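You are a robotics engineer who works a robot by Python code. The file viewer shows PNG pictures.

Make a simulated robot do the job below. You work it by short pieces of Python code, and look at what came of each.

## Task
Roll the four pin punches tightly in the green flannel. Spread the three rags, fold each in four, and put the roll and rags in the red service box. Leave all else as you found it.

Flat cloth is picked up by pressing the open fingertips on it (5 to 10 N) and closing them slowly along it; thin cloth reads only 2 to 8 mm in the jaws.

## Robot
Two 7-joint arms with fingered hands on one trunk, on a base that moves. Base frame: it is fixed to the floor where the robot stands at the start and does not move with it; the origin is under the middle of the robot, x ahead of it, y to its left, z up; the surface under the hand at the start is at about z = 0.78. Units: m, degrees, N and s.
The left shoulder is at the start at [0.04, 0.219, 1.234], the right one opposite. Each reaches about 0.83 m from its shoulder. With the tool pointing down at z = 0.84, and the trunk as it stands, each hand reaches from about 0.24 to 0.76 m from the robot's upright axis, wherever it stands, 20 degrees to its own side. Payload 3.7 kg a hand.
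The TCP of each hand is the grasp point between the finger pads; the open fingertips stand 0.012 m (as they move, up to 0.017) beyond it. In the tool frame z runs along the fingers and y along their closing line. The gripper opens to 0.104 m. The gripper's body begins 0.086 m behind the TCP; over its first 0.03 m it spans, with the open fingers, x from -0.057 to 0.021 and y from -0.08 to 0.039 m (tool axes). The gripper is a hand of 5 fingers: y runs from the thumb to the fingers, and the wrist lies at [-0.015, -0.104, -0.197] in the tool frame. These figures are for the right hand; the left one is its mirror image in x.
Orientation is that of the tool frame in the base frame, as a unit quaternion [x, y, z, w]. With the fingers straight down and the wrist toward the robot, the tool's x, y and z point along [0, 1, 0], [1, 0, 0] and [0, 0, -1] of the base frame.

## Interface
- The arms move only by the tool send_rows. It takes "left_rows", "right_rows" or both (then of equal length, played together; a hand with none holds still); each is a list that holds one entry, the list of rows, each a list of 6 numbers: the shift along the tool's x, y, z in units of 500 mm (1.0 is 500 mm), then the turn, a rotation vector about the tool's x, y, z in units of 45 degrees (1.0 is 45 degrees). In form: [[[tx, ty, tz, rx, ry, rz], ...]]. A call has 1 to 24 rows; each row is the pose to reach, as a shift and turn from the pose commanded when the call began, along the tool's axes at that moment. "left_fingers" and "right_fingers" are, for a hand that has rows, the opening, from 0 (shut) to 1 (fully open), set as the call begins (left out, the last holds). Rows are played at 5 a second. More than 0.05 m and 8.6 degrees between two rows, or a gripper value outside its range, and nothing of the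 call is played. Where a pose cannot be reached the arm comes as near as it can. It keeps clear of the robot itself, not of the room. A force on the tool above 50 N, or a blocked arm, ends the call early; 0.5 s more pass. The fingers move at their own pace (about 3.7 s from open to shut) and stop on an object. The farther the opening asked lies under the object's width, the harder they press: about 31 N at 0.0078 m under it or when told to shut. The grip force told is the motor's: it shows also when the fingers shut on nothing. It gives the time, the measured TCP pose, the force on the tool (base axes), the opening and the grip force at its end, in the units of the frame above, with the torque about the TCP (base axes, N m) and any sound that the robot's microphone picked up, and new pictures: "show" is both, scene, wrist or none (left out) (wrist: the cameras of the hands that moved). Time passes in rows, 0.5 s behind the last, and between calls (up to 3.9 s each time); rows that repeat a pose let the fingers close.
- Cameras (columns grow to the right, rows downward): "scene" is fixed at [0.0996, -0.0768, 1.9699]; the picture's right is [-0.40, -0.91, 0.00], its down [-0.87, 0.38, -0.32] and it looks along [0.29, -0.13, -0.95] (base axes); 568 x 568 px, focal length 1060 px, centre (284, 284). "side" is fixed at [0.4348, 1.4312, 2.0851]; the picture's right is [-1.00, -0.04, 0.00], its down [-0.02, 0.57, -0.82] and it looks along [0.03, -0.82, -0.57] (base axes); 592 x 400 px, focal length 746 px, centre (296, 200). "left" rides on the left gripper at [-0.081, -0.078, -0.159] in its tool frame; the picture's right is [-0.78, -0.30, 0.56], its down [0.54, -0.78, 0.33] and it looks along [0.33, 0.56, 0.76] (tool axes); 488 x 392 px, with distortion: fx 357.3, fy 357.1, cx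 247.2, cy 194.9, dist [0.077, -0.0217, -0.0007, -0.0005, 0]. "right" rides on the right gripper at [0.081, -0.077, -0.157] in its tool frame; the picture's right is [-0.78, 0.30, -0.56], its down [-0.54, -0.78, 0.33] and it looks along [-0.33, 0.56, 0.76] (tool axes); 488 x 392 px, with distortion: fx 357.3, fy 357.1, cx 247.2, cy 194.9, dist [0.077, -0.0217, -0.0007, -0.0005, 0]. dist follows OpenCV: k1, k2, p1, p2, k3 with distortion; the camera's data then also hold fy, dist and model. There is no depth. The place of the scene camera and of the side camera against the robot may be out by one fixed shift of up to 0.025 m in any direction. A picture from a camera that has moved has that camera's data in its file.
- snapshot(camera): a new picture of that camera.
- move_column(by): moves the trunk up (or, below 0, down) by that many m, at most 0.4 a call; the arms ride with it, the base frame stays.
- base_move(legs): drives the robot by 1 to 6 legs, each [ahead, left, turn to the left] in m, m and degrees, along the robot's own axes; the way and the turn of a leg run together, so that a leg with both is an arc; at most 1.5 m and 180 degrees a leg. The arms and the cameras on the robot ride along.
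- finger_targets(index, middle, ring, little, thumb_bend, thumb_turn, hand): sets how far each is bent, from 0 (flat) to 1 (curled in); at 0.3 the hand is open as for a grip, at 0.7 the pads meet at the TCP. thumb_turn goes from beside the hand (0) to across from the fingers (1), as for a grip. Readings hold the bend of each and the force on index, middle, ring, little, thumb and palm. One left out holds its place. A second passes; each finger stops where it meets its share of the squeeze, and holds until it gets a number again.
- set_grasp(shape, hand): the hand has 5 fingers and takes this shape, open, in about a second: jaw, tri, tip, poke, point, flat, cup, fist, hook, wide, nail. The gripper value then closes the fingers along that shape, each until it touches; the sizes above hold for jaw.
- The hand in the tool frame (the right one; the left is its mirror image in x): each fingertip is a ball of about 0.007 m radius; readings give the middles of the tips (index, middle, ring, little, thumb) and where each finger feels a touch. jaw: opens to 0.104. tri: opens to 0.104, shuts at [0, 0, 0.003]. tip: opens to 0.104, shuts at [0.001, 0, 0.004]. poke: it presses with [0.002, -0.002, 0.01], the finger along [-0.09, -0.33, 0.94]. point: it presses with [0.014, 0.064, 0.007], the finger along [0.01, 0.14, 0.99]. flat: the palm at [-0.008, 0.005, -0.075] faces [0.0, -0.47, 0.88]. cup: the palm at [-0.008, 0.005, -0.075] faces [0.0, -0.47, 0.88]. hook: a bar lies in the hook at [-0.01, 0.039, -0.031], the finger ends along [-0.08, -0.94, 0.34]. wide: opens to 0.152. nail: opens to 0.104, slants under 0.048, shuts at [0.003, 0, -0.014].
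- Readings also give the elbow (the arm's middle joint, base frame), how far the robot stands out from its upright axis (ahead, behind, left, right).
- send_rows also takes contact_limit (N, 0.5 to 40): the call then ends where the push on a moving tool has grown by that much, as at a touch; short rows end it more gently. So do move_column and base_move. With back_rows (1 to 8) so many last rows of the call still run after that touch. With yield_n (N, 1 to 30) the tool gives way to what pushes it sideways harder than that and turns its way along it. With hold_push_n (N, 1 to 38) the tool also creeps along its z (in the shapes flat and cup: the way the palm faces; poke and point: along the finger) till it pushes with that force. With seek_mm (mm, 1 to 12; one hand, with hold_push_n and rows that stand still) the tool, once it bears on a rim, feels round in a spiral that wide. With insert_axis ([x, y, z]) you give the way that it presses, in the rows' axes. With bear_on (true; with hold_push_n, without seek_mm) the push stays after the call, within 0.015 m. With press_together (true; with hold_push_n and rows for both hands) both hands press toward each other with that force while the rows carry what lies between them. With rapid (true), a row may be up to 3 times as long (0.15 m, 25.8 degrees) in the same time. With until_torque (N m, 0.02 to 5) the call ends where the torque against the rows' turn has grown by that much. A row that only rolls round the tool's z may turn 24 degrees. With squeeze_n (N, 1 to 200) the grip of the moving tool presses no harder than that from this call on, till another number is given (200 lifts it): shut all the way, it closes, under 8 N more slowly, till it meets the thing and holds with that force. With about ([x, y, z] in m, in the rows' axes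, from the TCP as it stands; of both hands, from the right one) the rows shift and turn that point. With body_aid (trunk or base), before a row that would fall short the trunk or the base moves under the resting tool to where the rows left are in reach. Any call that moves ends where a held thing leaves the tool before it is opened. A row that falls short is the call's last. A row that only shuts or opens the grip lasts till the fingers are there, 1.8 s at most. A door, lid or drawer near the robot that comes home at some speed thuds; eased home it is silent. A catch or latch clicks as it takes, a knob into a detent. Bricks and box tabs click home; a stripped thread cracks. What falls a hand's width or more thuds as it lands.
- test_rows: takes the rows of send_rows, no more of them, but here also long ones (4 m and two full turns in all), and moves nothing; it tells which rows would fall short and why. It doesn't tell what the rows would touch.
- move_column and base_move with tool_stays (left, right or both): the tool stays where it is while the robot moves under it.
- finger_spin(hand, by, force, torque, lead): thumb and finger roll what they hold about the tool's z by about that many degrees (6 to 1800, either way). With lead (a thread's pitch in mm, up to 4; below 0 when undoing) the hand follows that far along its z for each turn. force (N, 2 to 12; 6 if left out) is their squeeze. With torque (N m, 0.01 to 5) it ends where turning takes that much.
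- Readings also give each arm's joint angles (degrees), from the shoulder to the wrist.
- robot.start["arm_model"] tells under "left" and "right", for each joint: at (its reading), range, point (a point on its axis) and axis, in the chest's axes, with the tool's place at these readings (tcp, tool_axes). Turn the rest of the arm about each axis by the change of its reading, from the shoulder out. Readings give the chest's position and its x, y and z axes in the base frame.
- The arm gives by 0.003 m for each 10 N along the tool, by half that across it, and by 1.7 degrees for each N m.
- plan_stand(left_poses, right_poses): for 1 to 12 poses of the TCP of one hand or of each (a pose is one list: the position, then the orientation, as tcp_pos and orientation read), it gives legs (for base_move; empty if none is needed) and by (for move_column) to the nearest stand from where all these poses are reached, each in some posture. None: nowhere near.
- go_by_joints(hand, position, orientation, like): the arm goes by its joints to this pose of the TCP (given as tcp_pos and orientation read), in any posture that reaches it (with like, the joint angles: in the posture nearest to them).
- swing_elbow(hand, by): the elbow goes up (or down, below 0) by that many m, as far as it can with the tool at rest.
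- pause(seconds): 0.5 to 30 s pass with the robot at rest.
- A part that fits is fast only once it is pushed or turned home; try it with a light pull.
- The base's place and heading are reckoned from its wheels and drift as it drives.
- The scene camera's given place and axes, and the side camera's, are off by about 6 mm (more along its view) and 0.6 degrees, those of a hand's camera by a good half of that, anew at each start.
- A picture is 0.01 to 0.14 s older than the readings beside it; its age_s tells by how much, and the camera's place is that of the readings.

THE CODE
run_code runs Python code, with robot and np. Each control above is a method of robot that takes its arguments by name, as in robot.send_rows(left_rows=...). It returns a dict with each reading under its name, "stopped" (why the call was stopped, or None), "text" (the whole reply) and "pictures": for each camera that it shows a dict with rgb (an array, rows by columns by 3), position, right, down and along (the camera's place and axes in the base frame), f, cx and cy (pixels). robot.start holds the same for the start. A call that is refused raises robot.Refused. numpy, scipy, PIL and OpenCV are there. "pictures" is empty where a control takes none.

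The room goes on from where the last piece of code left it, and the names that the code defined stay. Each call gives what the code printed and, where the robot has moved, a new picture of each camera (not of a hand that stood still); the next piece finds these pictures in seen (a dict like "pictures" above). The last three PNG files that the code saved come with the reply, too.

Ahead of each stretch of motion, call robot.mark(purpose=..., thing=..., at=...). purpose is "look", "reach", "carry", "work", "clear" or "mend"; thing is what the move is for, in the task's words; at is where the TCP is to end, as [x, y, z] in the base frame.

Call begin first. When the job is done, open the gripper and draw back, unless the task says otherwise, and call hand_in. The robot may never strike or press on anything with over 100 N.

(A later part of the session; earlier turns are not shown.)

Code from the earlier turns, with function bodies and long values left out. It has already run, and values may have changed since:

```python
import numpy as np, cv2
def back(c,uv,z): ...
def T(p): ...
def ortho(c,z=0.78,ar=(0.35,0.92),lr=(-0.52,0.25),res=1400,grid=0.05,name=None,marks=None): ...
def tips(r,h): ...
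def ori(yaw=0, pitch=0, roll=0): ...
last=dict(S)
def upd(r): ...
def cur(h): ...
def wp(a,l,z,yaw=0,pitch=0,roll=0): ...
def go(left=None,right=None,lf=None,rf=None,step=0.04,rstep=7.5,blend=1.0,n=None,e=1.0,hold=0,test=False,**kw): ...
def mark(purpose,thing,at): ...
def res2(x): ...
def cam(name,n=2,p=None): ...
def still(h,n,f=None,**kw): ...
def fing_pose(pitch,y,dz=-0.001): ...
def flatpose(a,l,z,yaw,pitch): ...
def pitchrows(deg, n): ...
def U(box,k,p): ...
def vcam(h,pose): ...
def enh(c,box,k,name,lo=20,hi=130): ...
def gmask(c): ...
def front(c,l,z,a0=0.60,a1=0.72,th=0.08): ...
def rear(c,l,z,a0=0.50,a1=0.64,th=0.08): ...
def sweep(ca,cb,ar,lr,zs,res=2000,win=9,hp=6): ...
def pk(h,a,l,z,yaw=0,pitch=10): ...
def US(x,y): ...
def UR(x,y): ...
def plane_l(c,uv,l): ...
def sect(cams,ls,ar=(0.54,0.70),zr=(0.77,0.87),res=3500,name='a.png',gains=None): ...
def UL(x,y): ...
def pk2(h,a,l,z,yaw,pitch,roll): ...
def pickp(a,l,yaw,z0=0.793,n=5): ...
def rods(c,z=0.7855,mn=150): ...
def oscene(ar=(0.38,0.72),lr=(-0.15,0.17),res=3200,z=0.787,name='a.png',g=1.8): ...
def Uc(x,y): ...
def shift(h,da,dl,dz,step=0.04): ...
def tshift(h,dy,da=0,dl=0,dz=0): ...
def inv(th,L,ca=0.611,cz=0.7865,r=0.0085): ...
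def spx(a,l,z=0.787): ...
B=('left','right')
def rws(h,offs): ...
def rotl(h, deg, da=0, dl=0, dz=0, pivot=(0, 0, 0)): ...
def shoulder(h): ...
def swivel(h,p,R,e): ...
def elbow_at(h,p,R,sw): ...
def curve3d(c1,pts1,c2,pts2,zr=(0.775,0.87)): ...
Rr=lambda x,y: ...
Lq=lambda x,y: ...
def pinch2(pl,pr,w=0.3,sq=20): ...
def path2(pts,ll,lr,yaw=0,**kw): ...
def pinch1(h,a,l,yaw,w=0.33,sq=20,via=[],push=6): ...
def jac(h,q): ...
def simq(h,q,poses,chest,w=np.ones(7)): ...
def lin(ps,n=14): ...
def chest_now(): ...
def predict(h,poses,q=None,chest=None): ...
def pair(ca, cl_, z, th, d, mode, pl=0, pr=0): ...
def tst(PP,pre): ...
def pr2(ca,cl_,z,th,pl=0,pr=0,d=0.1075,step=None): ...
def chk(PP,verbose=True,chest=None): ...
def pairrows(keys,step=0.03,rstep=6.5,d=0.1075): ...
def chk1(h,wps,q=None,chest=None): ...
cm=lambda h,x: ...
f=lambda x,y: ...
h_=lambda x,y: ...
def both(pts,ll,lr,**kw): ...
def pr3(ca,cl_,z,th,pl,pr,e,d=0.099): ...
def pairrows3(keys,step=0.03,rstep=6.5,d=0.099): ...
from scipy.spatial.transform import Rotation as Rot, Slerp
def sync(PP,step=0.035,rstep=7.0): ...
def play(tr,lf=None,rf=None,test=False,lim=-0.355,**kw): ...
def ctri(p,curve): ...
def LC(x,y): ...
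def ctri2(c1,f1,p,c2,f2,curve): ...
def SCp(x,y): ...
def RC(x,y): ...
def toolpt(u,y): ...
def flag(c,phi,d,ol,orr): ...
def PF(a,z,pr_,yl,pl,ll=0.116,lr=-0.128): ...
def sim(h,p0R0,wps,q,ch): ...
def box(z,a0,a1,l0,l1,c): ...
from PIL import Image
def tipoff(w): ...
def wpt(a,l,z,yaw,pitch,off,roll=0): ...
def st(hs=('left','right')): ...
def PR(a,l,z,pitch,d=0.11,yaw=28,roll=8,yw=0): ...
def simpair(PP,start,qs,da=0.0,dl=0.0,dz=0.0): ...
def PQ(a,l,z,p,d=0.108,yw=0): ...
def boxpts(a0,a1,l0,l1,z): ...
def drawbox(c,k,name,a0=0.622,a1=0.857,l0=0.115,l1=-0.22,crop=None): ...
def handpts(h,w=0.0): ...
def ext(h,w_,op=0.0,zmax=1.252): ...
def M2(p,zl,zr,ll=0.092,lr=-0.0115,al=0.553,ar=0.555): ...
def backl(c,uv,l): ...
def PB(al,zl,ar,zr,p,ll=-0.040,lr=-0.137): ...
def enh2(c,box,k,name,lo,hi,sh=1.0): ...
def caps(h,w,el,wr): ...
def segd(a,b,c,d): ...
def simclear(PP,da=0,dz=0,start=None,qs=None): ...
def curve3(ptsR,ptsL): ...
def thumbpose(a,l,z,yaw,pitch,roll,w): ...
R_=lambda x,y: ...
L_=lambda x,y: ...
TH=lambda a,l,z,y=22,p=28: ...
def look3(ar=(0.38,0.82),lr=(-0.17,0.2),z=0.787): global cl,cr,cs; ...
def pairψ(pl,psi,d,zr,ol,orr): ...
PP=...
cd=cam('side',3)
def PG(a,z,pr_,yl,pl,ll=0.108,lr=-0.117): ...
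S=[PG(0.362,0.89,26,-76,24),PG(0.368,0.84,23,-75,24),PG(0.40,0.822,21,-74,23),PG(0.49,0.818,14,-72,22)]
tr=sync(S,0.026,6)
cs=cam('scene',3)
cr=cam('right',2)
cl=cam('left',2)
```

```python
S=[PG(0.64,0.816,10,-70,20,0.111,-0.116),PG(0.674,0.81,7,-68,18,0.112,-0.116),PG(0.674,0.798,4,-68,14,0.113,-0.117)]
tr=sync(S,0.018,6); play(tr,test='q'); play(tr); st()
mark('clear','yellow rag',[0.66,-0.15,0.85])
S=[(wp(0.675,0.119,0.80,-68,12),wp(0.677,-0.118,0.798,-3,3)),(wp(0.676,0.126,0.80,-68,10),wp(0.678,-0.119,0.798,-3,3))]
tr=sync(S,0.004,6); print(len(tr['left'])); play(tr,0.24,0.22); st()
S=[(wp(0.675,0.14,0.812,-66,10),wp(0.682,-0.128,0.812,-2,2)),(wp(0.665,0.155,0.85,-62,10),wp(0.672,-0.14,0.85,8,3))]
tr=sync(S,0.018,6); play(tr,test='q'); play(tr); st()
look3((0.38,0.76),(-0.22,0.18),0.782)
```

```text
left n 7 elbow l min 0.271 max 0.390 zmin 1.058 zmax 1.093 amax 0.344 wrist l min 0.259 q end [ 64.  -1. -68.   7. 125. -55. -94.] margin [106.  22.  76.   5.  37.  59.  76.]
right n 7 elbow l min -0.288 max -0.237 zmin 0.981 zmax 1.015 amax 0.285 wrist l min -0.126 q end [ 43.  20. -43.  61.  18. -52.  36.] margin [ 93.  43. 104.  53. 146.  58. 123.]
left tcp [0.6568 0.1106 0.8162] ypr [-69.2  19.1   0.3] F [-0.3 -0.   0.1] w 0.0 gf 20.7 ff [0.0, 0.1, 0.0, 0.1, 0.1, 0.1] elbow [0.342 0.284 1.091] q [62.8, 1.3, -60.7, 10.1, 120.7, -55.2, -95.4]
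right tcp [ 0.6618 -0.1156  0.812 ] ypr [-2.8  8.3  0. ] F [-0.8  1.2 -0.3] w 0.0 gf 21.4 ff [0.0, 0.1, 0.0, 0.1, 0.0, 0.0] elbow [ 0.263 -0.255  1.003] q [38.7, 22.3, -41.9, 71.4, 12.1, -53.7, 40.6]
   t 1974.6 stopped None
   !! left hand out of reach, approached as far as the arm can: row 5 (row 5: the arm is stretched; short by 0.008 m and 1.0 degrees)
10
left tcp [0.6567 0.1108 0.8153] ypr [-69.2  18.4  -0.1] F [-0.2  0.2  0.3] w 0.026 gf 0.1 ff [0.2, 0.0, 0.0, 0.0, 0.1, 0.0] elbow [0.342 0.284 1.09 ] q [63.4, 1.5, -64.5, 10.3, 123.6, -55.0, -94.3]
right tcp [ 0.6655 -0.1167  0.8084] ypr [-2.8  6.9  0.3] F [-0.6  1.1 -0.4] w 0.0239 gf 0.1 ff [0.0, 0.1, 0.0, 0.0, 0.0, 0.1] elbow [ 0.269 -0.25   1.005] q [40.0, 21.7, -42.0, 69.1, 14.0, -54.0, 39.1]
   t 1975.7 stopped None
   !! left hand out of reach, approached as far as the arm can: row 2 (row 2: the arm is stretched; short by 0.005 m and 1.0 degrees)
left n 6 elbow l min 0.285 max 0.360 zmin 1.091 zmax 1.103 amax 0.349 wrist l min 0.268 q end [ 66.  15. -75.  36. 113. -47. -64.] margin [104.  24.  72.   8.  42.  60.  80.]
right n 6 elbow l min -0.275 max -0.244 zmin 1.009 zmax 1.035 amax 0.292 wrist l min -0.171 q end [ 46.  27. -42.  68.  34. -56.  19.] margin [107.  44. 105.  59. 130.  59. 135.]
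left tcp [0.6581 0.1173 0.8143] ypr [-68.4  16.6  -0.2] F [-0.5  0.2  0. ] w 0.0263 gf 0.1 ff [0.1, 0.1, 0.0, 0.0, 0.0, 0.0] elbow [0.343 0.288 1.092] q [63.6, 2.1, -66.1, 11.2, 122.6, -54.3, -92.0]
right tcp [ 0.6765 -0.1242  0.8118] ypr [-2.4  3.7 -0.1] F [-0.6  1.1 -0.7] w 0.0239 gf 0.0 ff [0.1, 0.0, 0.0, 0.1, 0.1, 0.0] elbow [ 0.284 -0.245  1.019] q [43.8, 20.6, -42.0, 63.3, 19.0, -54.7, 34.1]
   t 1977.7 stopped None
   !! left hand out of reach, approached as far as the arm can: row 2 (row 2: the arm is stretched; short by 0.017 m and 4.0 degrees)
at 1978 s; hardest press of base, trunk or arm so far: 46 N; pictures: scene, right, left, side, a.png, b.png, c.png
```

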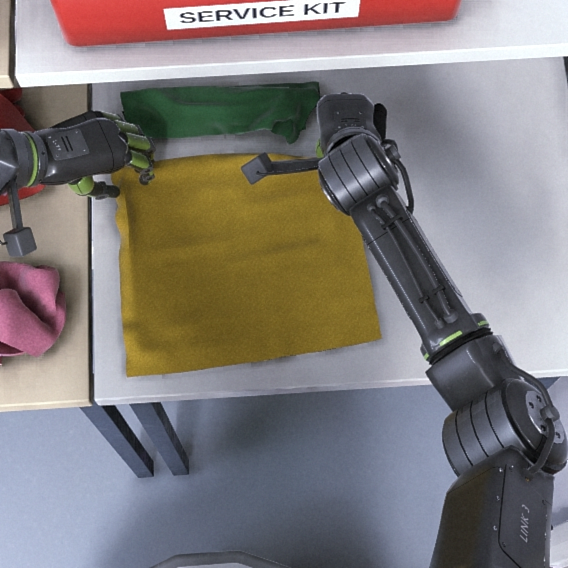

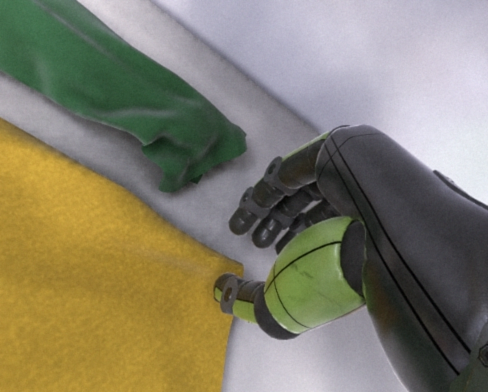

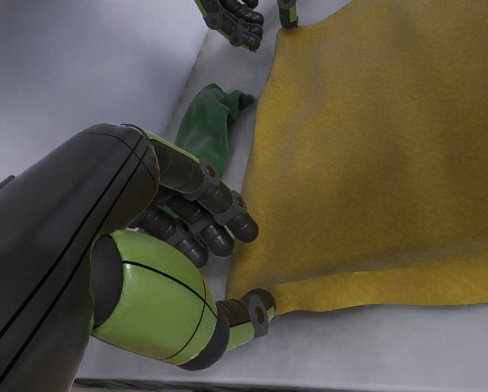

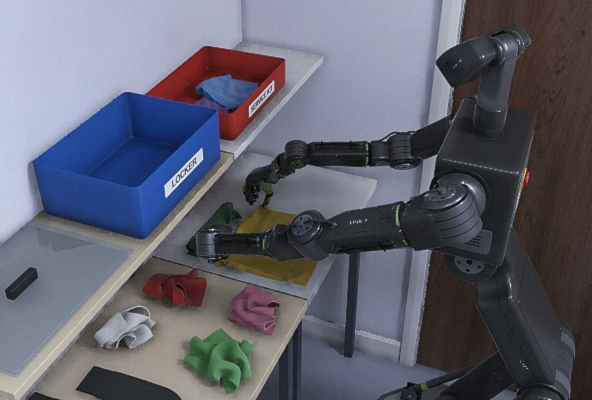

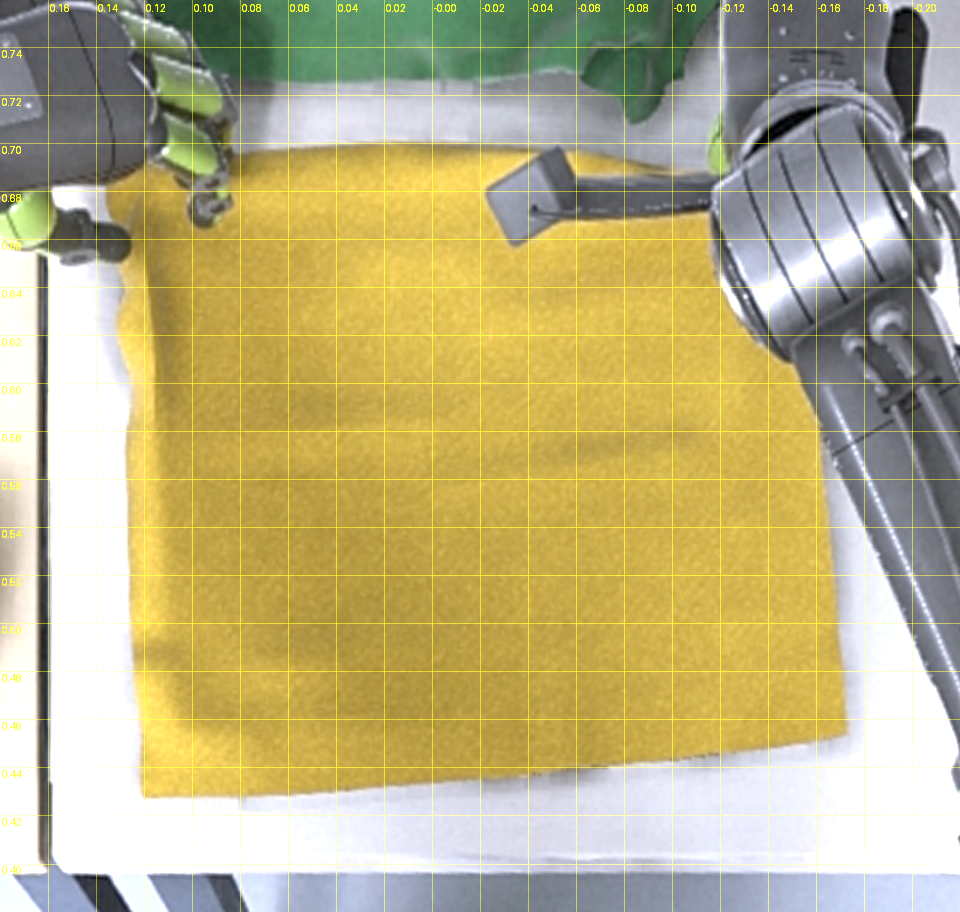

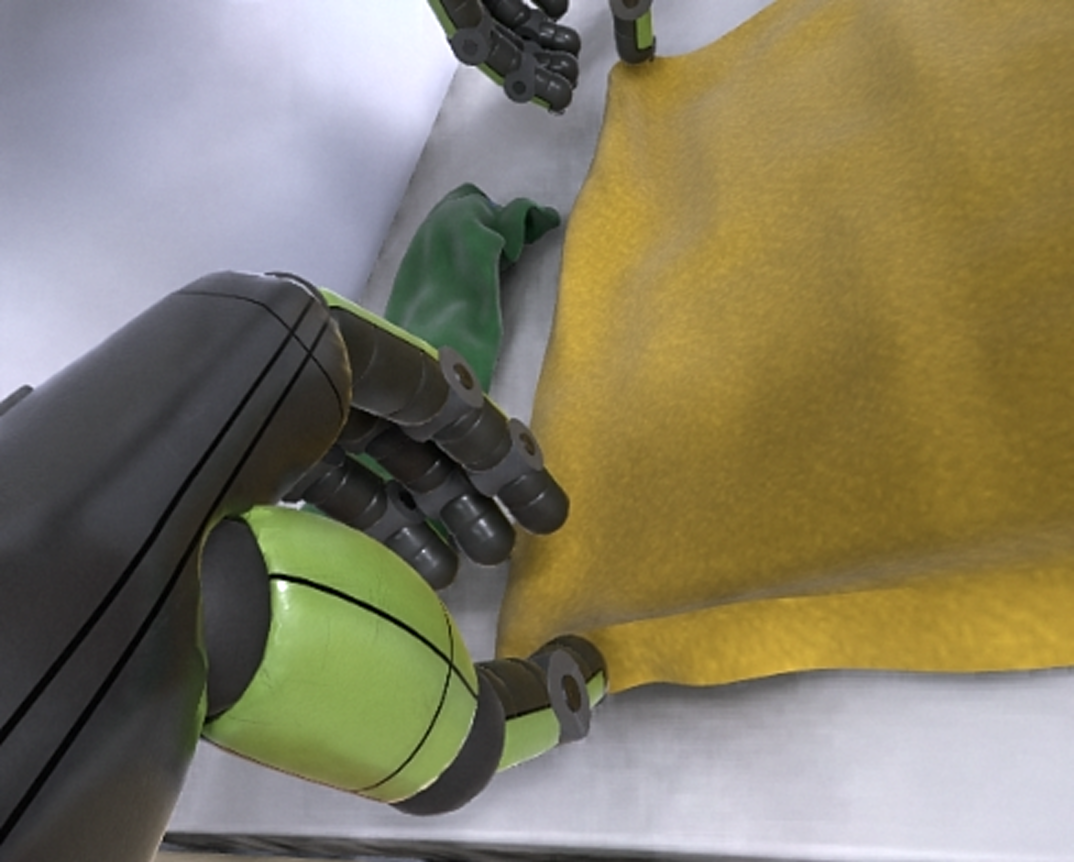

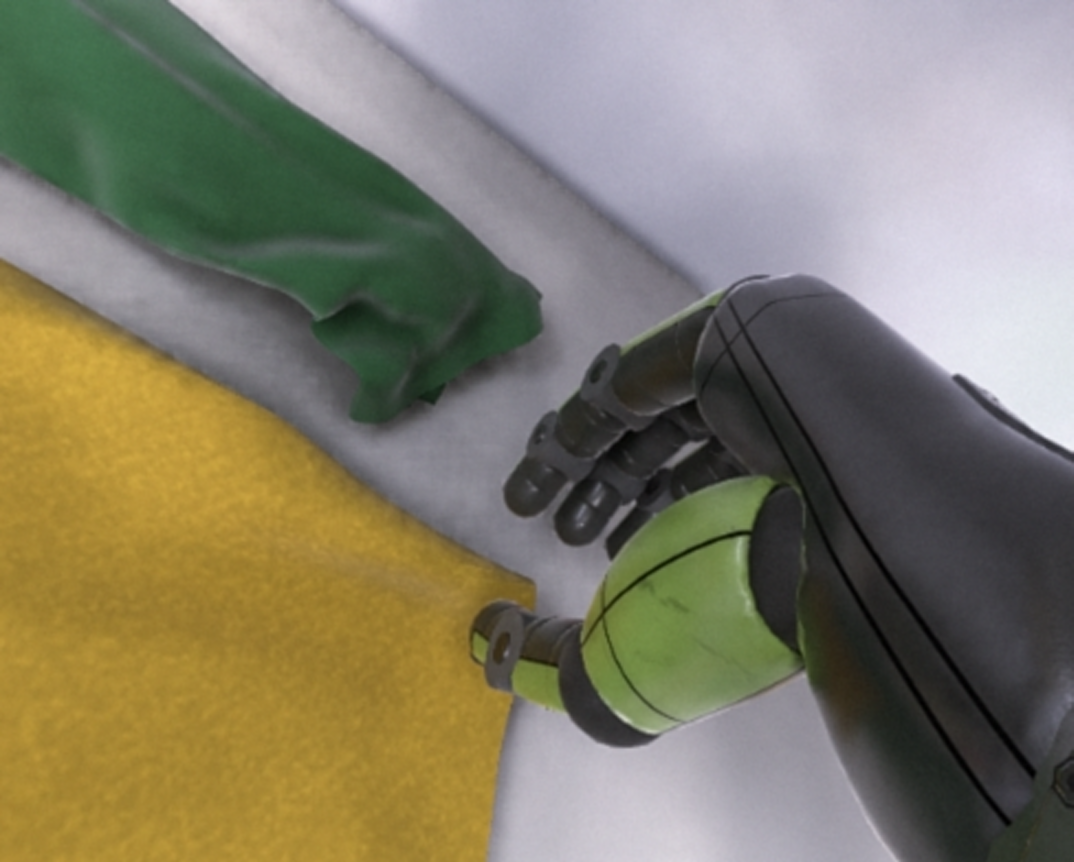

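```python
cr=cam('right',4)
ortho(cr,0.782,(0.58,0.74),(-0.19,-0.04),5000,0.02,'b.png')
PP=[(wp(0.635,0.11,0.85,-68,14),wp(0.67,-0.122,0.845,15,3)),(wp(0.53,-0.02,0.87,-68,6),wp(0.662,-0.122,0.848,45,2,-3)),(wp(0.474,-0.15,0.835,-70,1),wp(0.657,-0.125,0.828,66,0,-3)),(wp(0.474,-0.152,0.795,-70,0),wp(0.657,-0.125,0.79,66,0,-3))]
q=simclear(PP)
print()
PP2=[(wp(0.465,-0.12,0.86,-72,4),wp(0.665,-0.10,0.857,70,-2,-10)),(wp(0.452,-0.02,0.905,-75,8,0),wp(0.668,0.0,0.902,74,-5,-18)),(wp(0.445,0.07,0.86,-78,14),wp(0.665,0.085,0.857,76,-10,-16)),(wp(0.443,0.105,0.805,-80,20),wp(0.665,0.118,0.803,78,-14,-14))]
simclear(PP2,start=list(PP[-1]),qs=q);
```

```text
l [0.635 0.11  0.85 ] el [0.33 0.37 1.09] wr [0.59 0.25 1.02] mg 9 q4 | r [ 0.67  -0.122  0.845] el [ 0.29 -0.27  1.04] wr [ 0.56 -0.17  1.04] mg 43 q2 |  clear 0.139 fing-cam
l [ 0.53 -0.02  0.87] el [0.36 0.34 1.14] wr [0.5  0.1  1.06] mg 35 q2 | r [ 0.662 -0.122  0.848] el [ 0.3  -0.28  1.06] wr [ 0.59 -0.2   1.04] mg 49 q2 |  clear 0.045 palm-cam
l [ 0.474 -0.15   0.835] el [0.35 0.21 1.12] wr [ 0.45 -0.04  1.03] mg 11 q2 | r [ 0.657 -0.125  0.828] el [ 0.33 -0.24  1.08] wr [ 0.62 -0.22  1.03] mg 33 q4 |  clear 0.008 palm2-cam
l [ 0.474 -0.152  0.795] el [0.33 0.2  1.1 ] wr [ 0.45 -0.05  0.99] mg 8 q2 | r [ 0.657 -0.125  0.79 ] el [ 0.34 -0.21  1.08] wr [ 0.62 -0.22  0.99] mg 18 q4 |  clear 0.008 palm2-cam

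l [ 0.465 -0.12   0.86 ] el [0.36 0.26 1.14] wr [ 0.44 -0.    1.05] mg 8 q2 | r [ 0.665 -0.1    0.857] el [ 0.33 -0.25  1.08] wr [ 0.61 -0.18  1.06] mg 18 q4 |  clear 0.009 palm2-cam
l [ 0.452 -0.02   0.905] el [0.35 0.38 1.17] wr [0.43 0.11 1.09] mg 20 q2 | r [ 0.668 -0.     0.902] el [ 0.34 -0.21  1.09] wr [ 0.6  -0.07  1.1 ] mg 38 q2 |  clear 0.004 palm2-cam
l [0.445 0.07  0.86 ] el [0.31 0.46 1.14] wr [0.43 0.22 1.03] mg 40 q3 | r [0.665 0.085 0.857] el [ 0.35 -0.11  1.1 ] wr [0.61 0.03 1.07] mg 20 q2 |  clear 0.022 palm2-cam
l [0.443 0.105 0.805] el [0.26 0.48 1.07] wr [0.43 0.27 0.95] mg 42 q3 | r [0.665 0.118 0.803] el [ 0.34 -0.04  1.12] wr [0.6  0.06 1.02] mg 6 q4 |  clear 0.038 palm2-cam
at 1978 s; hardest press of base, trunk or arm so far: 46 N; pictures: b.png
```

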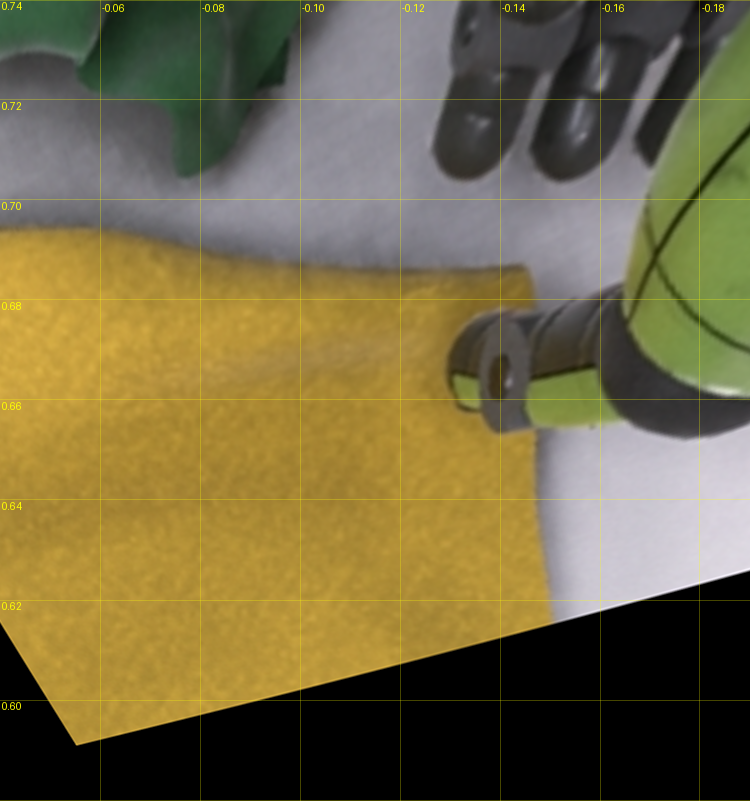

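```python
PP=[(wp(0.63,0.11,0.85,-68,14,3),wp(0.672,-0.122,0.845,18,3)),(wp(0.52,-0.02,0.87,-70,6,12),wp(0.667,-0.122,0.848,52,2,-3)),(wp(0.474,-0.15,0.835,-72,1,15),wp(0.664,-0.127,0.828,76,0,-6)),(wp(0.474,-0.152,0.795,-72,0,15),wp(0.664,-0.127,0.79,76,0,-6))]
PP2=[(wp(0.465,-0.12,0.86,-74,4,17),wp(0.668,-0.10,0.857,78,-2,-12)),(wp(0.452,-0.02,0.905,-75,8,19),wp(0.668,0.0,0.902,78,-5,-18)),(wp(0.445,0.07,0.86,-78,10,17),wp(0.665,0.085,0.857,78,-8,-18)),(wp(0.443,0.105,0.805,-80,14,15),wp(0.665,0.118,0.803,78,-10,-18))]
for da,dz in ((0,0),(0.0,-0.06),(0.03,-0.04)):
    print(da,dz);simclear(PP+PP2,da,dz)
```

```text
0 0
l [0.63 0.11 0.85] el [0.33 0.38 1.09] wr [0.58 0.25 1.02] mg 9 q4 | r [ 0.672 -0.122  0.845] el [ 0.29 -0.27  1.04] wr [ 0.57 -0.17  1.04] mg 43 q2 |  clear 0.140 fing-cam
l [ 0.52 -0.02  0.87] el [0.35 0.35 1.13] wr [0.45 0.09 1.05] mg 36 q2 | r [ 0.667 -0.122  0.848] el [ 0.31 -0.26  1.07] wr [ 0.6  -0.21  1.04] mg 47 q4 |  clear 0.058 fing-cam
l [ 0.474 -0.15   0.835] el [0.34 0.22 1.11] wr [ 0.41 -0.06  1.03] mg 12 q2 | r [ 0.664 -0.127  0.828] el [ 0.35 -0.21  1.1 ] wr [ 0.63 -0.23  1.03] mg 17 q4 |  clear 0.026 palm2-cam
l [ 0.474 -0.152  0.795] el [0.33 0.2  1.09] wr [ 0.41 -0.06  0.99] mg 9 q2 | r [ 0.664 -0.127  0.79 ] el [ 0.36 -0.18  1.11] wr [ 0.62 -0.22  0.99] mg 0 q4 |  clear 0.026 palm2-cam
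l [ 0.465 -0.12   0.86 ] el [0.35 0.26 1.11] wr [ 0.39 -0.02  1.05] mg 9 q2 | r [ 0.668 -0.1    0.857] el [ 0.38 -0.11  1.2 ] wr [ 0.62 -0.19  1.06] mg -28 q4 |  clear 0.030 palm2-cam
l [ 0.452 -0.02   0.905] el [0.35 0.38 1.13] wr [0.37 0.09 1.08] mg 20 q2 | r [ 0.668 -0.     0.902] el [ 0.36 -0.03  1.25] wr [ 0.6  -0.08  1.1 ] mg -42 q4 |  clear 0.030 fing-cam
l [0.445 0.07  0.86 ] el [0.3  0.46 1.13] wr [0.37 0.19 1.03] mg 34 q4 | r [0.665 0.085 0.857] el [0.34 0.   1.2 ] wr [0.6  0.02 1.06] mg -42 q4 |  clear 0.035 fing-cam
l [0.443 0.105 0.805] el [0.28 0.48 1.11] wr [0.38 0.24 0.97] mg 34 q4 | r [0.665 0.118 0.803] el [ 0.34 -0.02  1.13] wr [0.6  0.06 1.01] mg -26 q4 |  clear 0.038 fing-cam
0.0 -0.06
l [0.63 0.11 0.85] el [0.33 0.41 1.06] wr [0.58 0.25 1.02] mg 34 q4 | r [ 0.672 -0.122  0.845] el [ 0.3  -0.28  1.  ] wr [ 0.57 -0.17  1.04] mg 45 q2 |  clear 0.140 fing-cam
l [ 0.52 -0.02  0.87] el [0.36 0.36 1.11] wr [0.45 0.09 1.05] mg 38 q2 | r [ 0.667 -0.122  0.848] el [ 0.32 -0.28  1.02] wr [ 0.6  -0.21  1.04] mg 49 q2 |  clear 0.058 fing-cam
l [ 0.474 -0.15   0.835] el [0.36 0.22 1.09] wr [ 0.41 -0.06  1.03] mg 13 q2 | r [ 0.664 -0.127  0.828] el [ 0.34 -0.24  1.04] wr [ 0.63 -0.23  1.03] mg 35 q4 |  clear 0.026 palm2-cam
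l [ 0.474 -0.152  0.795] el [0.35 0.21 1.07] wr [ 0.41 -0.06  0.99] mg 11 q2 | r [ 0.664 -0.127  0.79 ] el [ 0.34 -0.23  1.04] wr [ 0.63 -0.23  0.99] mg 26 q4 |  clear 0.026 palm2-cam
l [ 0.465 -0.12   0.86 ] el [0.37 0.27 1.1 ] wr [ 0.39 -0.02  1.05] mg 11 q2 | r [ 0.668 -0.1    0.857] el [ 0.34 -0.25  1.04] wr [ 0.62 -0.19  1.06] mg 26 q4 |  clear 0.030 palm2-cam
l [ 0.452 -0.02   0.905] el [0.36 0.38 1.12] wr [0.37 0.09 1.08] mg 21 q2 | r [ 0.668 -0.     0.902] el [ 0.35 -0.22  1.05] wr [ 0.6  -0.08  1.1 ] mg 38 q2 |  clear 0.030 fing-cam
l [0.445 0.07  0.86 ] el [0.31 0.47 1.11] wr [0.37 0.19 1.03] mg 28 q4 | r [0.665 0.085 0.857] el [ 0.36 -0.14  1.05] wr [0.6  0.02 1.06] mg 25 q2 |  clear 0.035 fing-cam
l [0.443 0.105 0.805] el [0.29 0.49 1.09] wr [0.38 0.24 0.97] mg 28 q4 | r [0.665 0.118 0.803] el [ 0.35 -0.09  1.05] wr [0.6  0.06 1.01] mg 15 q2 |  clear 0.038 fing-cam
0.03 -0.04
l [0.63 0.11 0.85] el [0.35 0.43 1.08] wr [0.58 0.25 1.02] mg 42 q2 | r [ 0.672 -0.122  0.845] el [ 0.31 -0.3   1.  ] wr [ 0.57 -0.17  1.04] mg 48 q2 |  clear 0.140 fing-cam
l [ 0.52 -0.02  0.87] el [0.38 0.37 1.11] wr [0.45 0.09 1.05] mg 39 q2 | r [ 0.667 -0.122  0.848] el [ 0.32 -0.3   1.02] wr [ 0.6  -0.21  1.04] mg 53 q6 |  clear 0.058 fing-cam
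l [ 0.474 -0.15   0.835] el [0.38 0.23 1.08] wr [ 0.41 -0.06  1.03] mg 14 q2 | r [ 0.664 -0.127  0.828] el [ 0.34 -0.28  1.04] wr [ 0.63 -0.23  1.03] mg 44 q6 |  clear 0.026 palm2-cam
l [ 0.474 -0.152  0.795] el [0.37 0.22 1.06] wr [ 0.41 -0.06  0.99] mg 12 q2 | r [ 0.664 -0.127  0.79 ] el [ 0.34 -0.26  1.03] wr [ 0.63 -0.23  0.99] mg 42 q4 |  clear 0.026 palm2-cam
l [ 0.465 -0.12   0.86 ] el [0.39 0.27 1.09] wr [ 0.39 -0.02  1.05] mg 12 q2 | r [ 0.668 -0.1    0.857] el [ 0.34 -0.28  1.04] wr [ 0.62 -0.19  1.06] mg 42 q4 |  clear 0.030 palm2-cam
l [ 0.452 -0.02   0.905] el [0.38 0.38 1.11] wr [0.37 0.09 1.08] mg 22 q2 | r [ 0.668 -0.     0.902] el [ 0.37 -0.24  1.05] wr [ 0.6  -0.08  1.1 ] mg 43 q2 |  clear 0.030 fing-cam
l [0.445 0.07  0.86 ] el [0.33 0.48 1.1 ] wr [0.37 0.19 1.03] mg 24 q4 | r [0.665 0.085 0.857] el [ 0.38 -0.17  1.04] wr [0.6  0.02 1.06] mg 30 q2 |  clear 0.035 fing-cam
l [0.443 0.105 0.805] el [0.3  0.5  1.09] wr [0.38 0.24 0.97] mg 24 q4 | r [0.665 0.118 0.803] el [ 0.37 -0.12  1.04] wr [0.6  0.06 1.01] mg 21 q2 |  clear 0.038 fing-cam
at 1978 s; hardest press of base, trunk or arm so far: 46 N; pictures: none, as the robot has not moved
```

```python
mark('reach','yellow rag: its two right corners',[0.474,-0.152,0.795])
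upd(robot.move_column(by=-0.06,tool_stays='both'));st()
print(T(chest_now()[0]))
tr=sync(PP[:3],0.03,7);play(tr,test='q');play(tr,0.25,0.25);st()
cr=cam('right',3);cl=cam('left',3)
tl=list(T(tips(last,'left').T).T);tr_=list(T(tips(last,'right').T).T);print(np.array(tl).round(4),np.array(tr_).round(4))
ortho(cr,0.782,(0.60,0.72),(-0.18,-0.06),6000,0.02,'b.png',marks=tr_)
ortho(cl,0.782,(0.42,0.54),(-0.21,-0.09),6000,0.02,'a.png',marks=tl)
```

```text
left tcp [0.6568 0.1171 0.8156] ypr [-68.4  16.8  -0.3] F [-0.1  0.2  0.1] w 0.0263 gf 0.1 ff [0.0, 0.0, 0.1, 0.0, 0.0, 0.1] elbow [0.339 0.358 1.044] q [65.9, 15.0, -73.4, 39.0, 119.4, -48.5, -72.0]
right tcp [ 0.6764 -0.1236  0.813 ] ypr [-2.4  3.7 -0.1] F [-0.7  0.9 -0.4] w 0.0239 gf 0.0 ff [0.0, 0.0, 0.0, 0.0, 0.0, 0.0] elbow [ 0.292 -0.26   0.976] q [47.2, 23.5, -41.9, 71.5, 22.3, -63.8, 34.5]
   t 1979.3 stopped None
[0.0222 0.068  1.1656]
left n 15 elbow l min 0.222 max 0.408 zmin 1.046 zmax 1.124 amax 0.368 wrist l min -0.059 q end [  79.  -10. -103.   73.   53.  -44.   23.] margin [ 87.  13.  44.  40.  46.  68. 103.]
right n 15 elbow l min -0.285 max -0.244 zmin 0.980 zmax 1.043 amax 0.341 wrist l min -0.227 q end [ 63.  21. -43.  37.  80. -73. -77.] margin [107.  44. 104.  35.  84.  42.  95.]
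left tcp [ 0.4739 -0.1497  0.8348] ypr [-71.9   0.9  15. ] F [-0.1 -0.   0.1] w 0.0268 gf 0.1 ff [0.1, 0.0, 0.0, 0.0, 0.0, 0.1] elbow [0.349 0.229 1.065] q [71.3, -8.2, -93.9, 74.7, 47.4, -50.4, 16.6]
right tcp [ 0.6646 -0.1278  0.8274] ypr [75.9  0.1 -5.8] F [-0.4  0.8 -0.4] w 0.027 gf 0.0 ff [0.1, 0.0, 0.1, 0.0, 0.0, 0.0] elbow [ 0.338 -0.246  1.041] q [62.4, 21.0, -41.0, 38.1, 78.9, -73.3, -76.4]
   t 1983.6 stopped None
[[ 0.4761 -0.1707  0.8297]
 [ 0.4914 -0.1663  0.8345]
 [ 0.5046 -0.1609  0.8425]
 [ 0.5168 -0.1582  0.8581]
 [ 0.4678 -0.13    0.8316]] [[ 0.6642 -0.1069  0.8237]
 [ 0.681  -0.1111  0.8249]
 [ 0.6952 -0.1133  0.8301]
 [ 0.7101 -0.1148  0.8436]
 [ 0.6599 -0.1484  0.8244]]
at 1984 s; hardest press of base, trunk or arm so far: 46 N; pictures: scene, right, left, side, b.png, a.png
```

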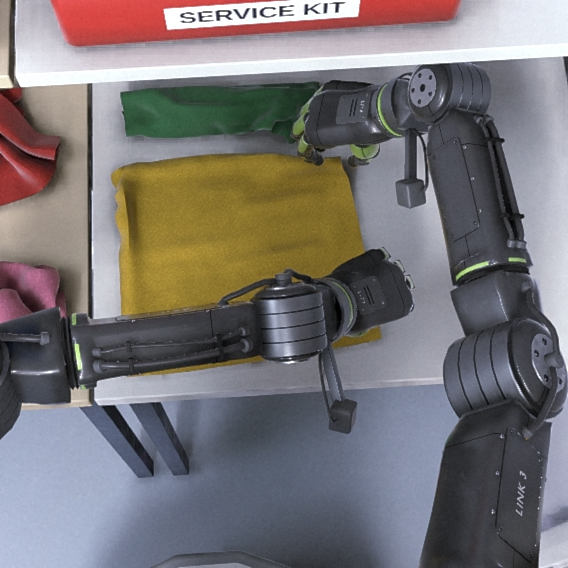

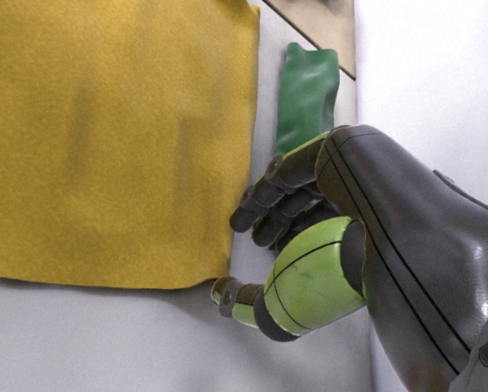

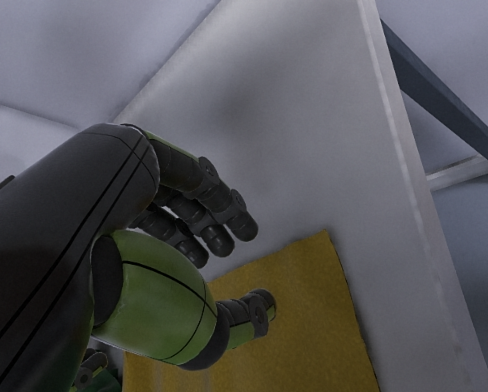

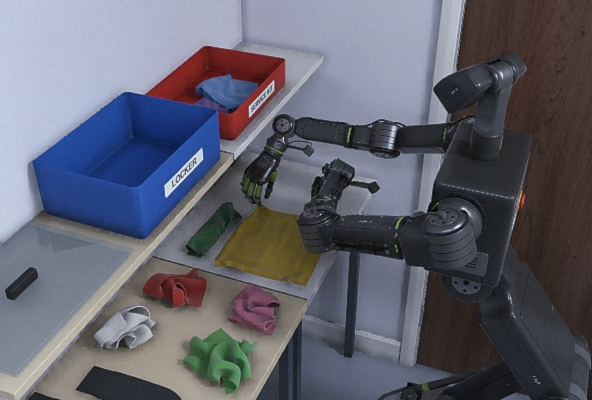

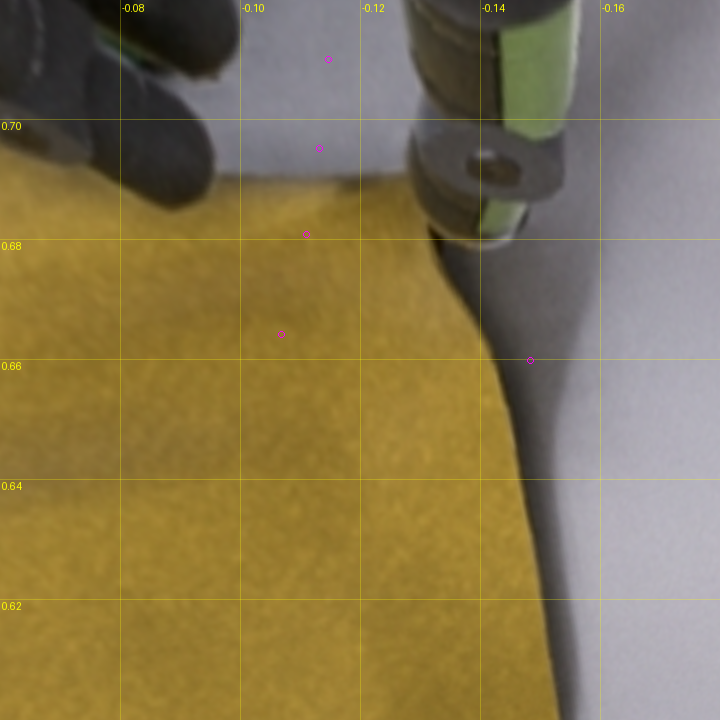

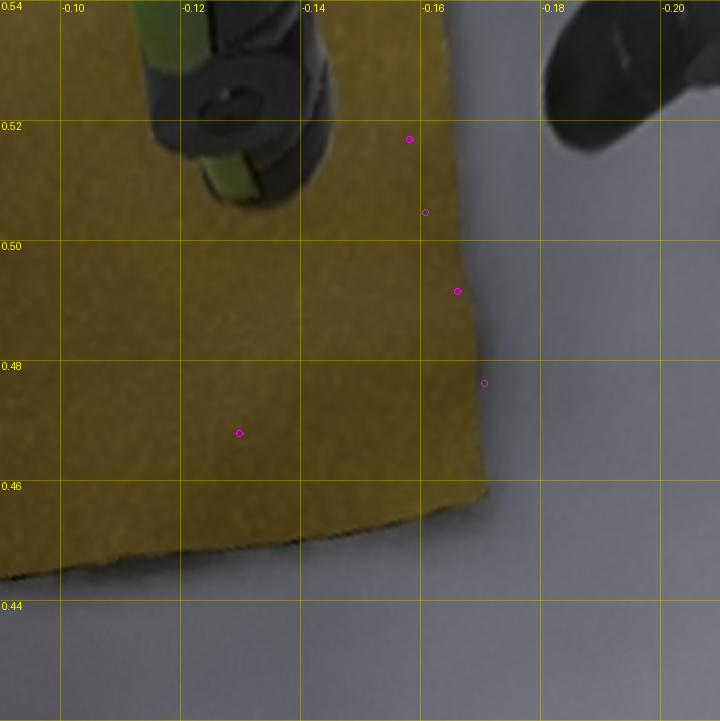

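```python
S=[(wp(0.473,-0.1475,0.812,-72,0,14),wp(0.6685,-0.129,0.808,76,0,-5)),(wp(0.473,-0.1475,0.798,-72,0,14),wp(0.6685,-0.129,0.794,76,0,-5))]
play(sync(S,0.013,5));
still(B,6,None,hold_push_n=6);st()
for h in B: print(T(tips(last,h).T).T[[0,1,4]].round(4))
still(B,9,0.0,hold_push_n=6,squeeze_n=21);st()
mark('work','yellow rag: first fold, right edge onto left edge',[0.665,0.118,0.803])
play(sync([(wp(0.468,-0.143,0.83,-73,2,15),wp(0.669,-0.124,0.826,77,-1,-8))],0.014,5));st()
cr=cam('right',3);cl=cam('left',3)
Image.fromarray(np.hstack([np.clip(cl['rgb']*1.7,0,255).astype(np.uint8),cr['rgb']])).resize((1952,784),Image.LANCZOS).save('b.png')
```

```text
left tcp [ 0.4744 -0.1482  0.7951] ypr [-72.    0.5  14.1] F [-0.5 -0.2  7.3] w 0.0255 gf 0.1 ff [1.5, 0.0, 0.0, 0.0, 0.1, 0.0] elbow [0.336 0.224 1.034] q [64.9, -9.0, -92.4, 69.3, 44.8, -48.0, 11.8]
right tcp [ 0.6686 -0.1282  0.7882] ypr [76.   0.4 -5.5] F [-2.   0.3  7.4] w 0.0268 gf 0.0 ff [0.0, 0.0, 0.0, 0.0, 0.0, 0.0] elbow [ 0.352 -0.212  1.05 ] q [65.3, 14.7, -39.9, 19.8, 79.9, -69.8, -88.5]
   t 1987.4 stopped None
[[ 0.4752 -0.1677  0.7893]
 [ 0.4919 -0.1648  0.7945]
 [ 0.4683 -0.1285  0.792 ]]
[[ 0.6675 -0.1088  0.7832]
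 [ 0.6849 -0.1115  0.7858]
 [ 0.6639 -0.1489  0.7851]]
left tcp [ 0.4748 -0.1479  0.7943] ypr [-71.9   0.2  14.1] F [-0.   0.3  5.2] w 0.0 gf 20.9 ff [0.1, 0.0, 0.0, 0.1, 0.1, 0.0] elbow [0.337 0.224 1.034] q [65.0, -9.2, -92.4, 69.1, 44.9, -48.3, 11.7]
right tcp [ 0.6691 -0.128   0.7896] ypr [75.9  0.2 -5.3] F [-2.8  0.4  5.7] w 0.0 gf 21.3 ff [0.0, 0.0, 0.0, 0.1, 0.0, 0.0] elbow [ 0.352 -0.213  1.05 ] q [65.3, 14.9, -40.0, 20.4, 79.7, -70.1, -87.8]
   t 1991.0 stopped None
left tcp [ 0.4685 -0.1427  0.8274] ypr [-73.    1.9  15.1] F [-0.1  0.1  0.2] w 0.0 gf 2.9 ff [0.1, 0.0, 0.0, 0.0, 0.0, 0.0] elbow [0.344 0.241 1.044] q [67.1, -5.9, -90.6, 77.5, 43.6, -51.6, 14.1]
right tcp [ 0.6692 -0.1249  0.8225] ypr [76.8 -1.3 -7.7] F [-0.5  0.9 -0.4] w 0.0 gf 20.8 ff [0.0, 0.1, 0.0, 0.0, 0.2, 0.1] elbow [ 0.34  -0.241  1.039] q [62.4, 20.1, -41.1, 37.8, 76.9, -72.2, -77.4]
   t 1993.0 stopped None
at 1995 s; hardest press of base, trunk or arm so far: 46 N; pictures: scene, right, left, side, b.png
```

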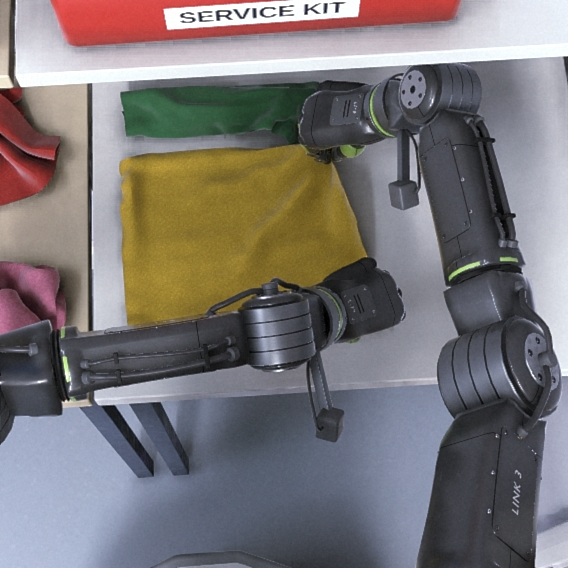

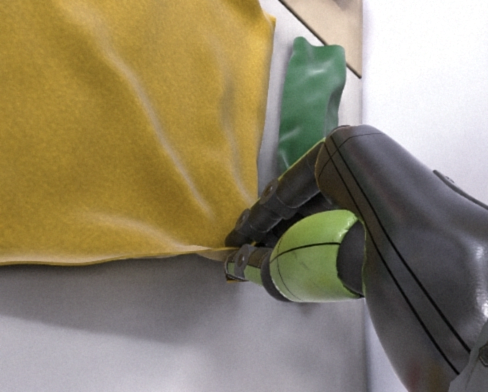

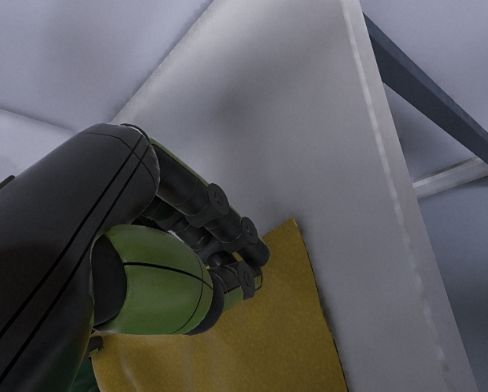

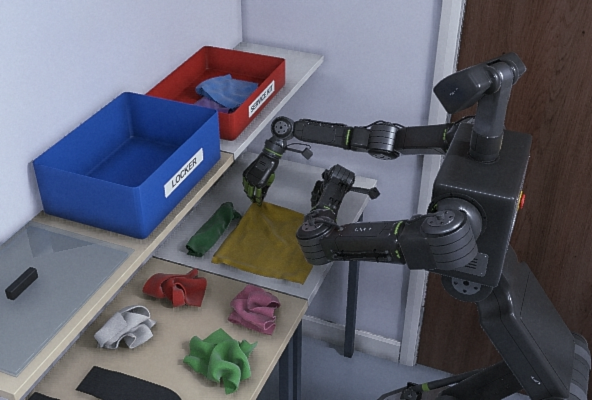

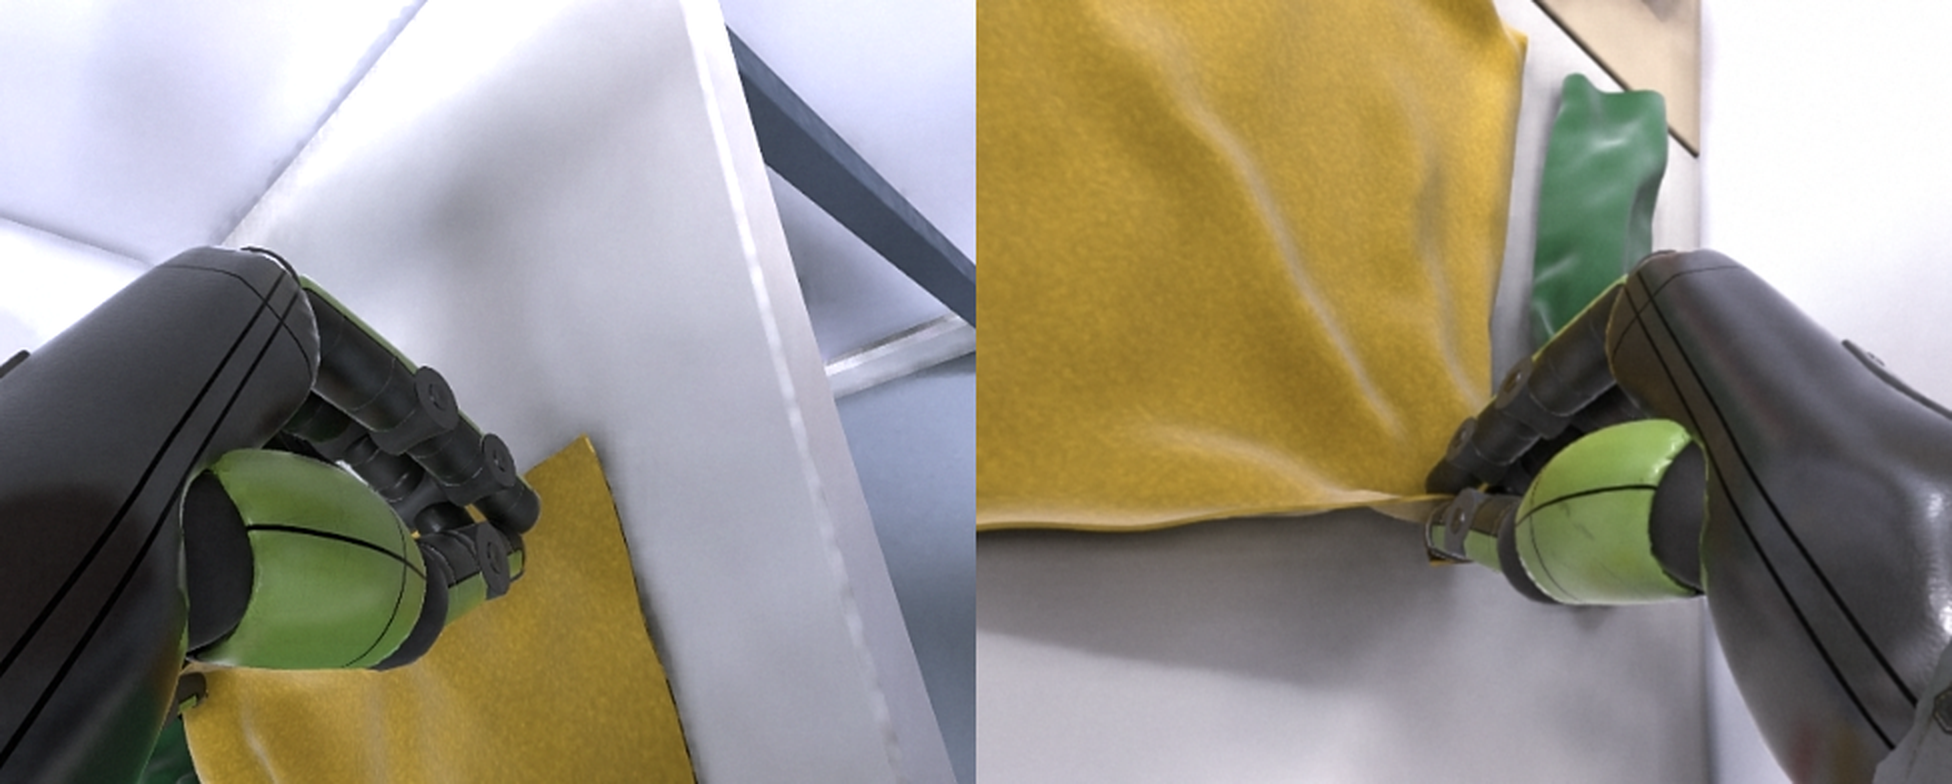

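```python
tl=list(T(tips(last,'left').T).T)
ortho(cl,0.782,(0.42,0.56),(-0.21,-0.07),5000,0.02,'a.png',marks=tl)
print(T(back(cl,(293,218),0.782)).round(4))
for p in (0,3,4,5,6,8):
    R=ori(-72,p,10)
    print(p,[(round(float((R@np.array(o))[2]),4)) for o in ([-0.006,0.022,0.004],[0.011,0.022,0.004],[0,-0.023,0.003])])
```

```text
[ 0.4693 -0.1756  0.782 ]
0 [-0.005, -0.002, -0.003]
3 [-0.0038, -0.0009, -0.0042]
4 [-0.0034, -0.0005, -0.0046]
5 [-0.003, -0.0001, -0.0049]
6 [-0.0027, 0.0003, -0.0053]
8 [-0.0019, 0.0011, -0.0061]
at 1995 s; hardest press of base, trunk or arm so far: 46 N; pictures: a.png
```

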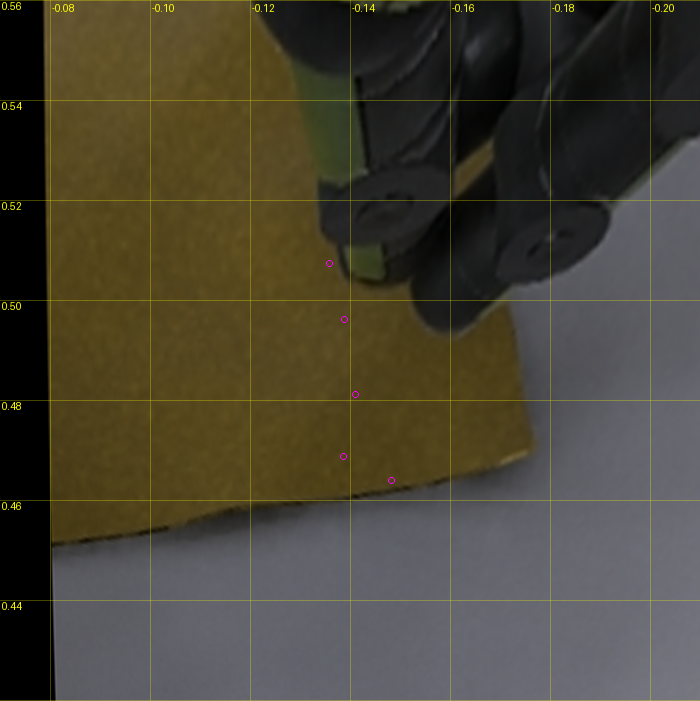

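```python
mark('mend','yellow rag: pinch the near corner again',[0.483,-0.146,0.794])
R0=cur('right')
simclear([(wp(0.483,-0.146,0.795,-74,4,13),R0)])
go(left=[wp(0.481,-0.146,0.815,-74,3.5,13),wp(0.483,-0.146,0.799,-74,3.5,13)+(0.012,)],lf=0.31,n=6)
still('left',5,None,hold_push_n=6);st('left');print(T(tips(last,'left').T).T[[0,1,4]].round(4))
def closerows(h,oris,**kw):
    R0=oris[0];rr=[[0,0,0]+[float(x) for x in Rot.from_matrix(R0.T@R).as_rotvec(degrees=True)/45] for R in oris]
    return upd(robot.send_rows(**{h+'_rows':[rr],h+'_fingers':0.0},**kw))
closerows('left',[ori(-74,p,13) for p in (3.5,3.8,4.3,5,6,7,8,8,8,8)],hold_push_n=6,squeeze_n=21);st('left')
go(left=[wp(0.478,-0.142,0.828,-74,7,15)],step=0.014);st('left')
cl=cam('left',3)
Image.fromarray(np.clip(cl['rgb']*1.7,0,255).astype(np.uint8)).resize((976,784),Image.LANCZOS).save('b.png')
```

```text
l [ 0.483 -0.146  0.795] el [0.34 0.24 1.03] wr [ 0.42 -0.04  0.98] mg 16 q2 | r [ 0.669 -0.125  0.822] el [ 0.34 -0.24  1.04] wr [ 0.64 -0.22  1.02] mg 33 q4 |  clear 0.043 palm2-cam
left tcp [ 0.4838 -0.1457  0.7947] ypr [-74.1   3.3  12.8] F [-1.4  0.7  6.6] w 0.0315 gf 0.0 ff [0.0, 0.0, 0.1, 0.0, 6.2, 0.0] elbow [0.336 0.236 1.029] q [64.1, -6.9, -90.8, 68.9, 48.0, -43.7, 6.4]
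   t 1997.6 stopped None
[[ 0.486  -0.1695  0.7906]
 [ 0.5025 -0.1647  0.7943]
 [ 0.4789 -0.1222  0.7903]]
left tcp [ 0.4842 -0.1464  0.7956] ypr [-74.5   7.9  13.1] F [-0.2  0.3  5.8] w 0.0 gf 20.8 ff [0.1, 0.1, 0.1, 0.1, 1.3, 0.0] elbow [0.333 0.25  1.018] q [62.1, -4.3, -90.0, 71.8, 43.8, -39.7, 8.2]
   t 2001.3 stopped None
left tcp [ 0.478  -0.141   0.8249] ypr [-73.4   7.2  14.8] F [ 0.7  0.1 -0.2] w 0.0 gf 9.4 ff [0.0, 0.1, 0.0, 0.0, 0.1, 0.0] elbow [0.338 0.258 1.027] q [63.9, -2.9, -88.4, 78.7, 40.1, -46.3, 13.1]
   t 2002.4 stopped None
at 2003 s; hardest press of base, trunk or arm so far: 46 N; pictures: scene, left, side, b.png
```

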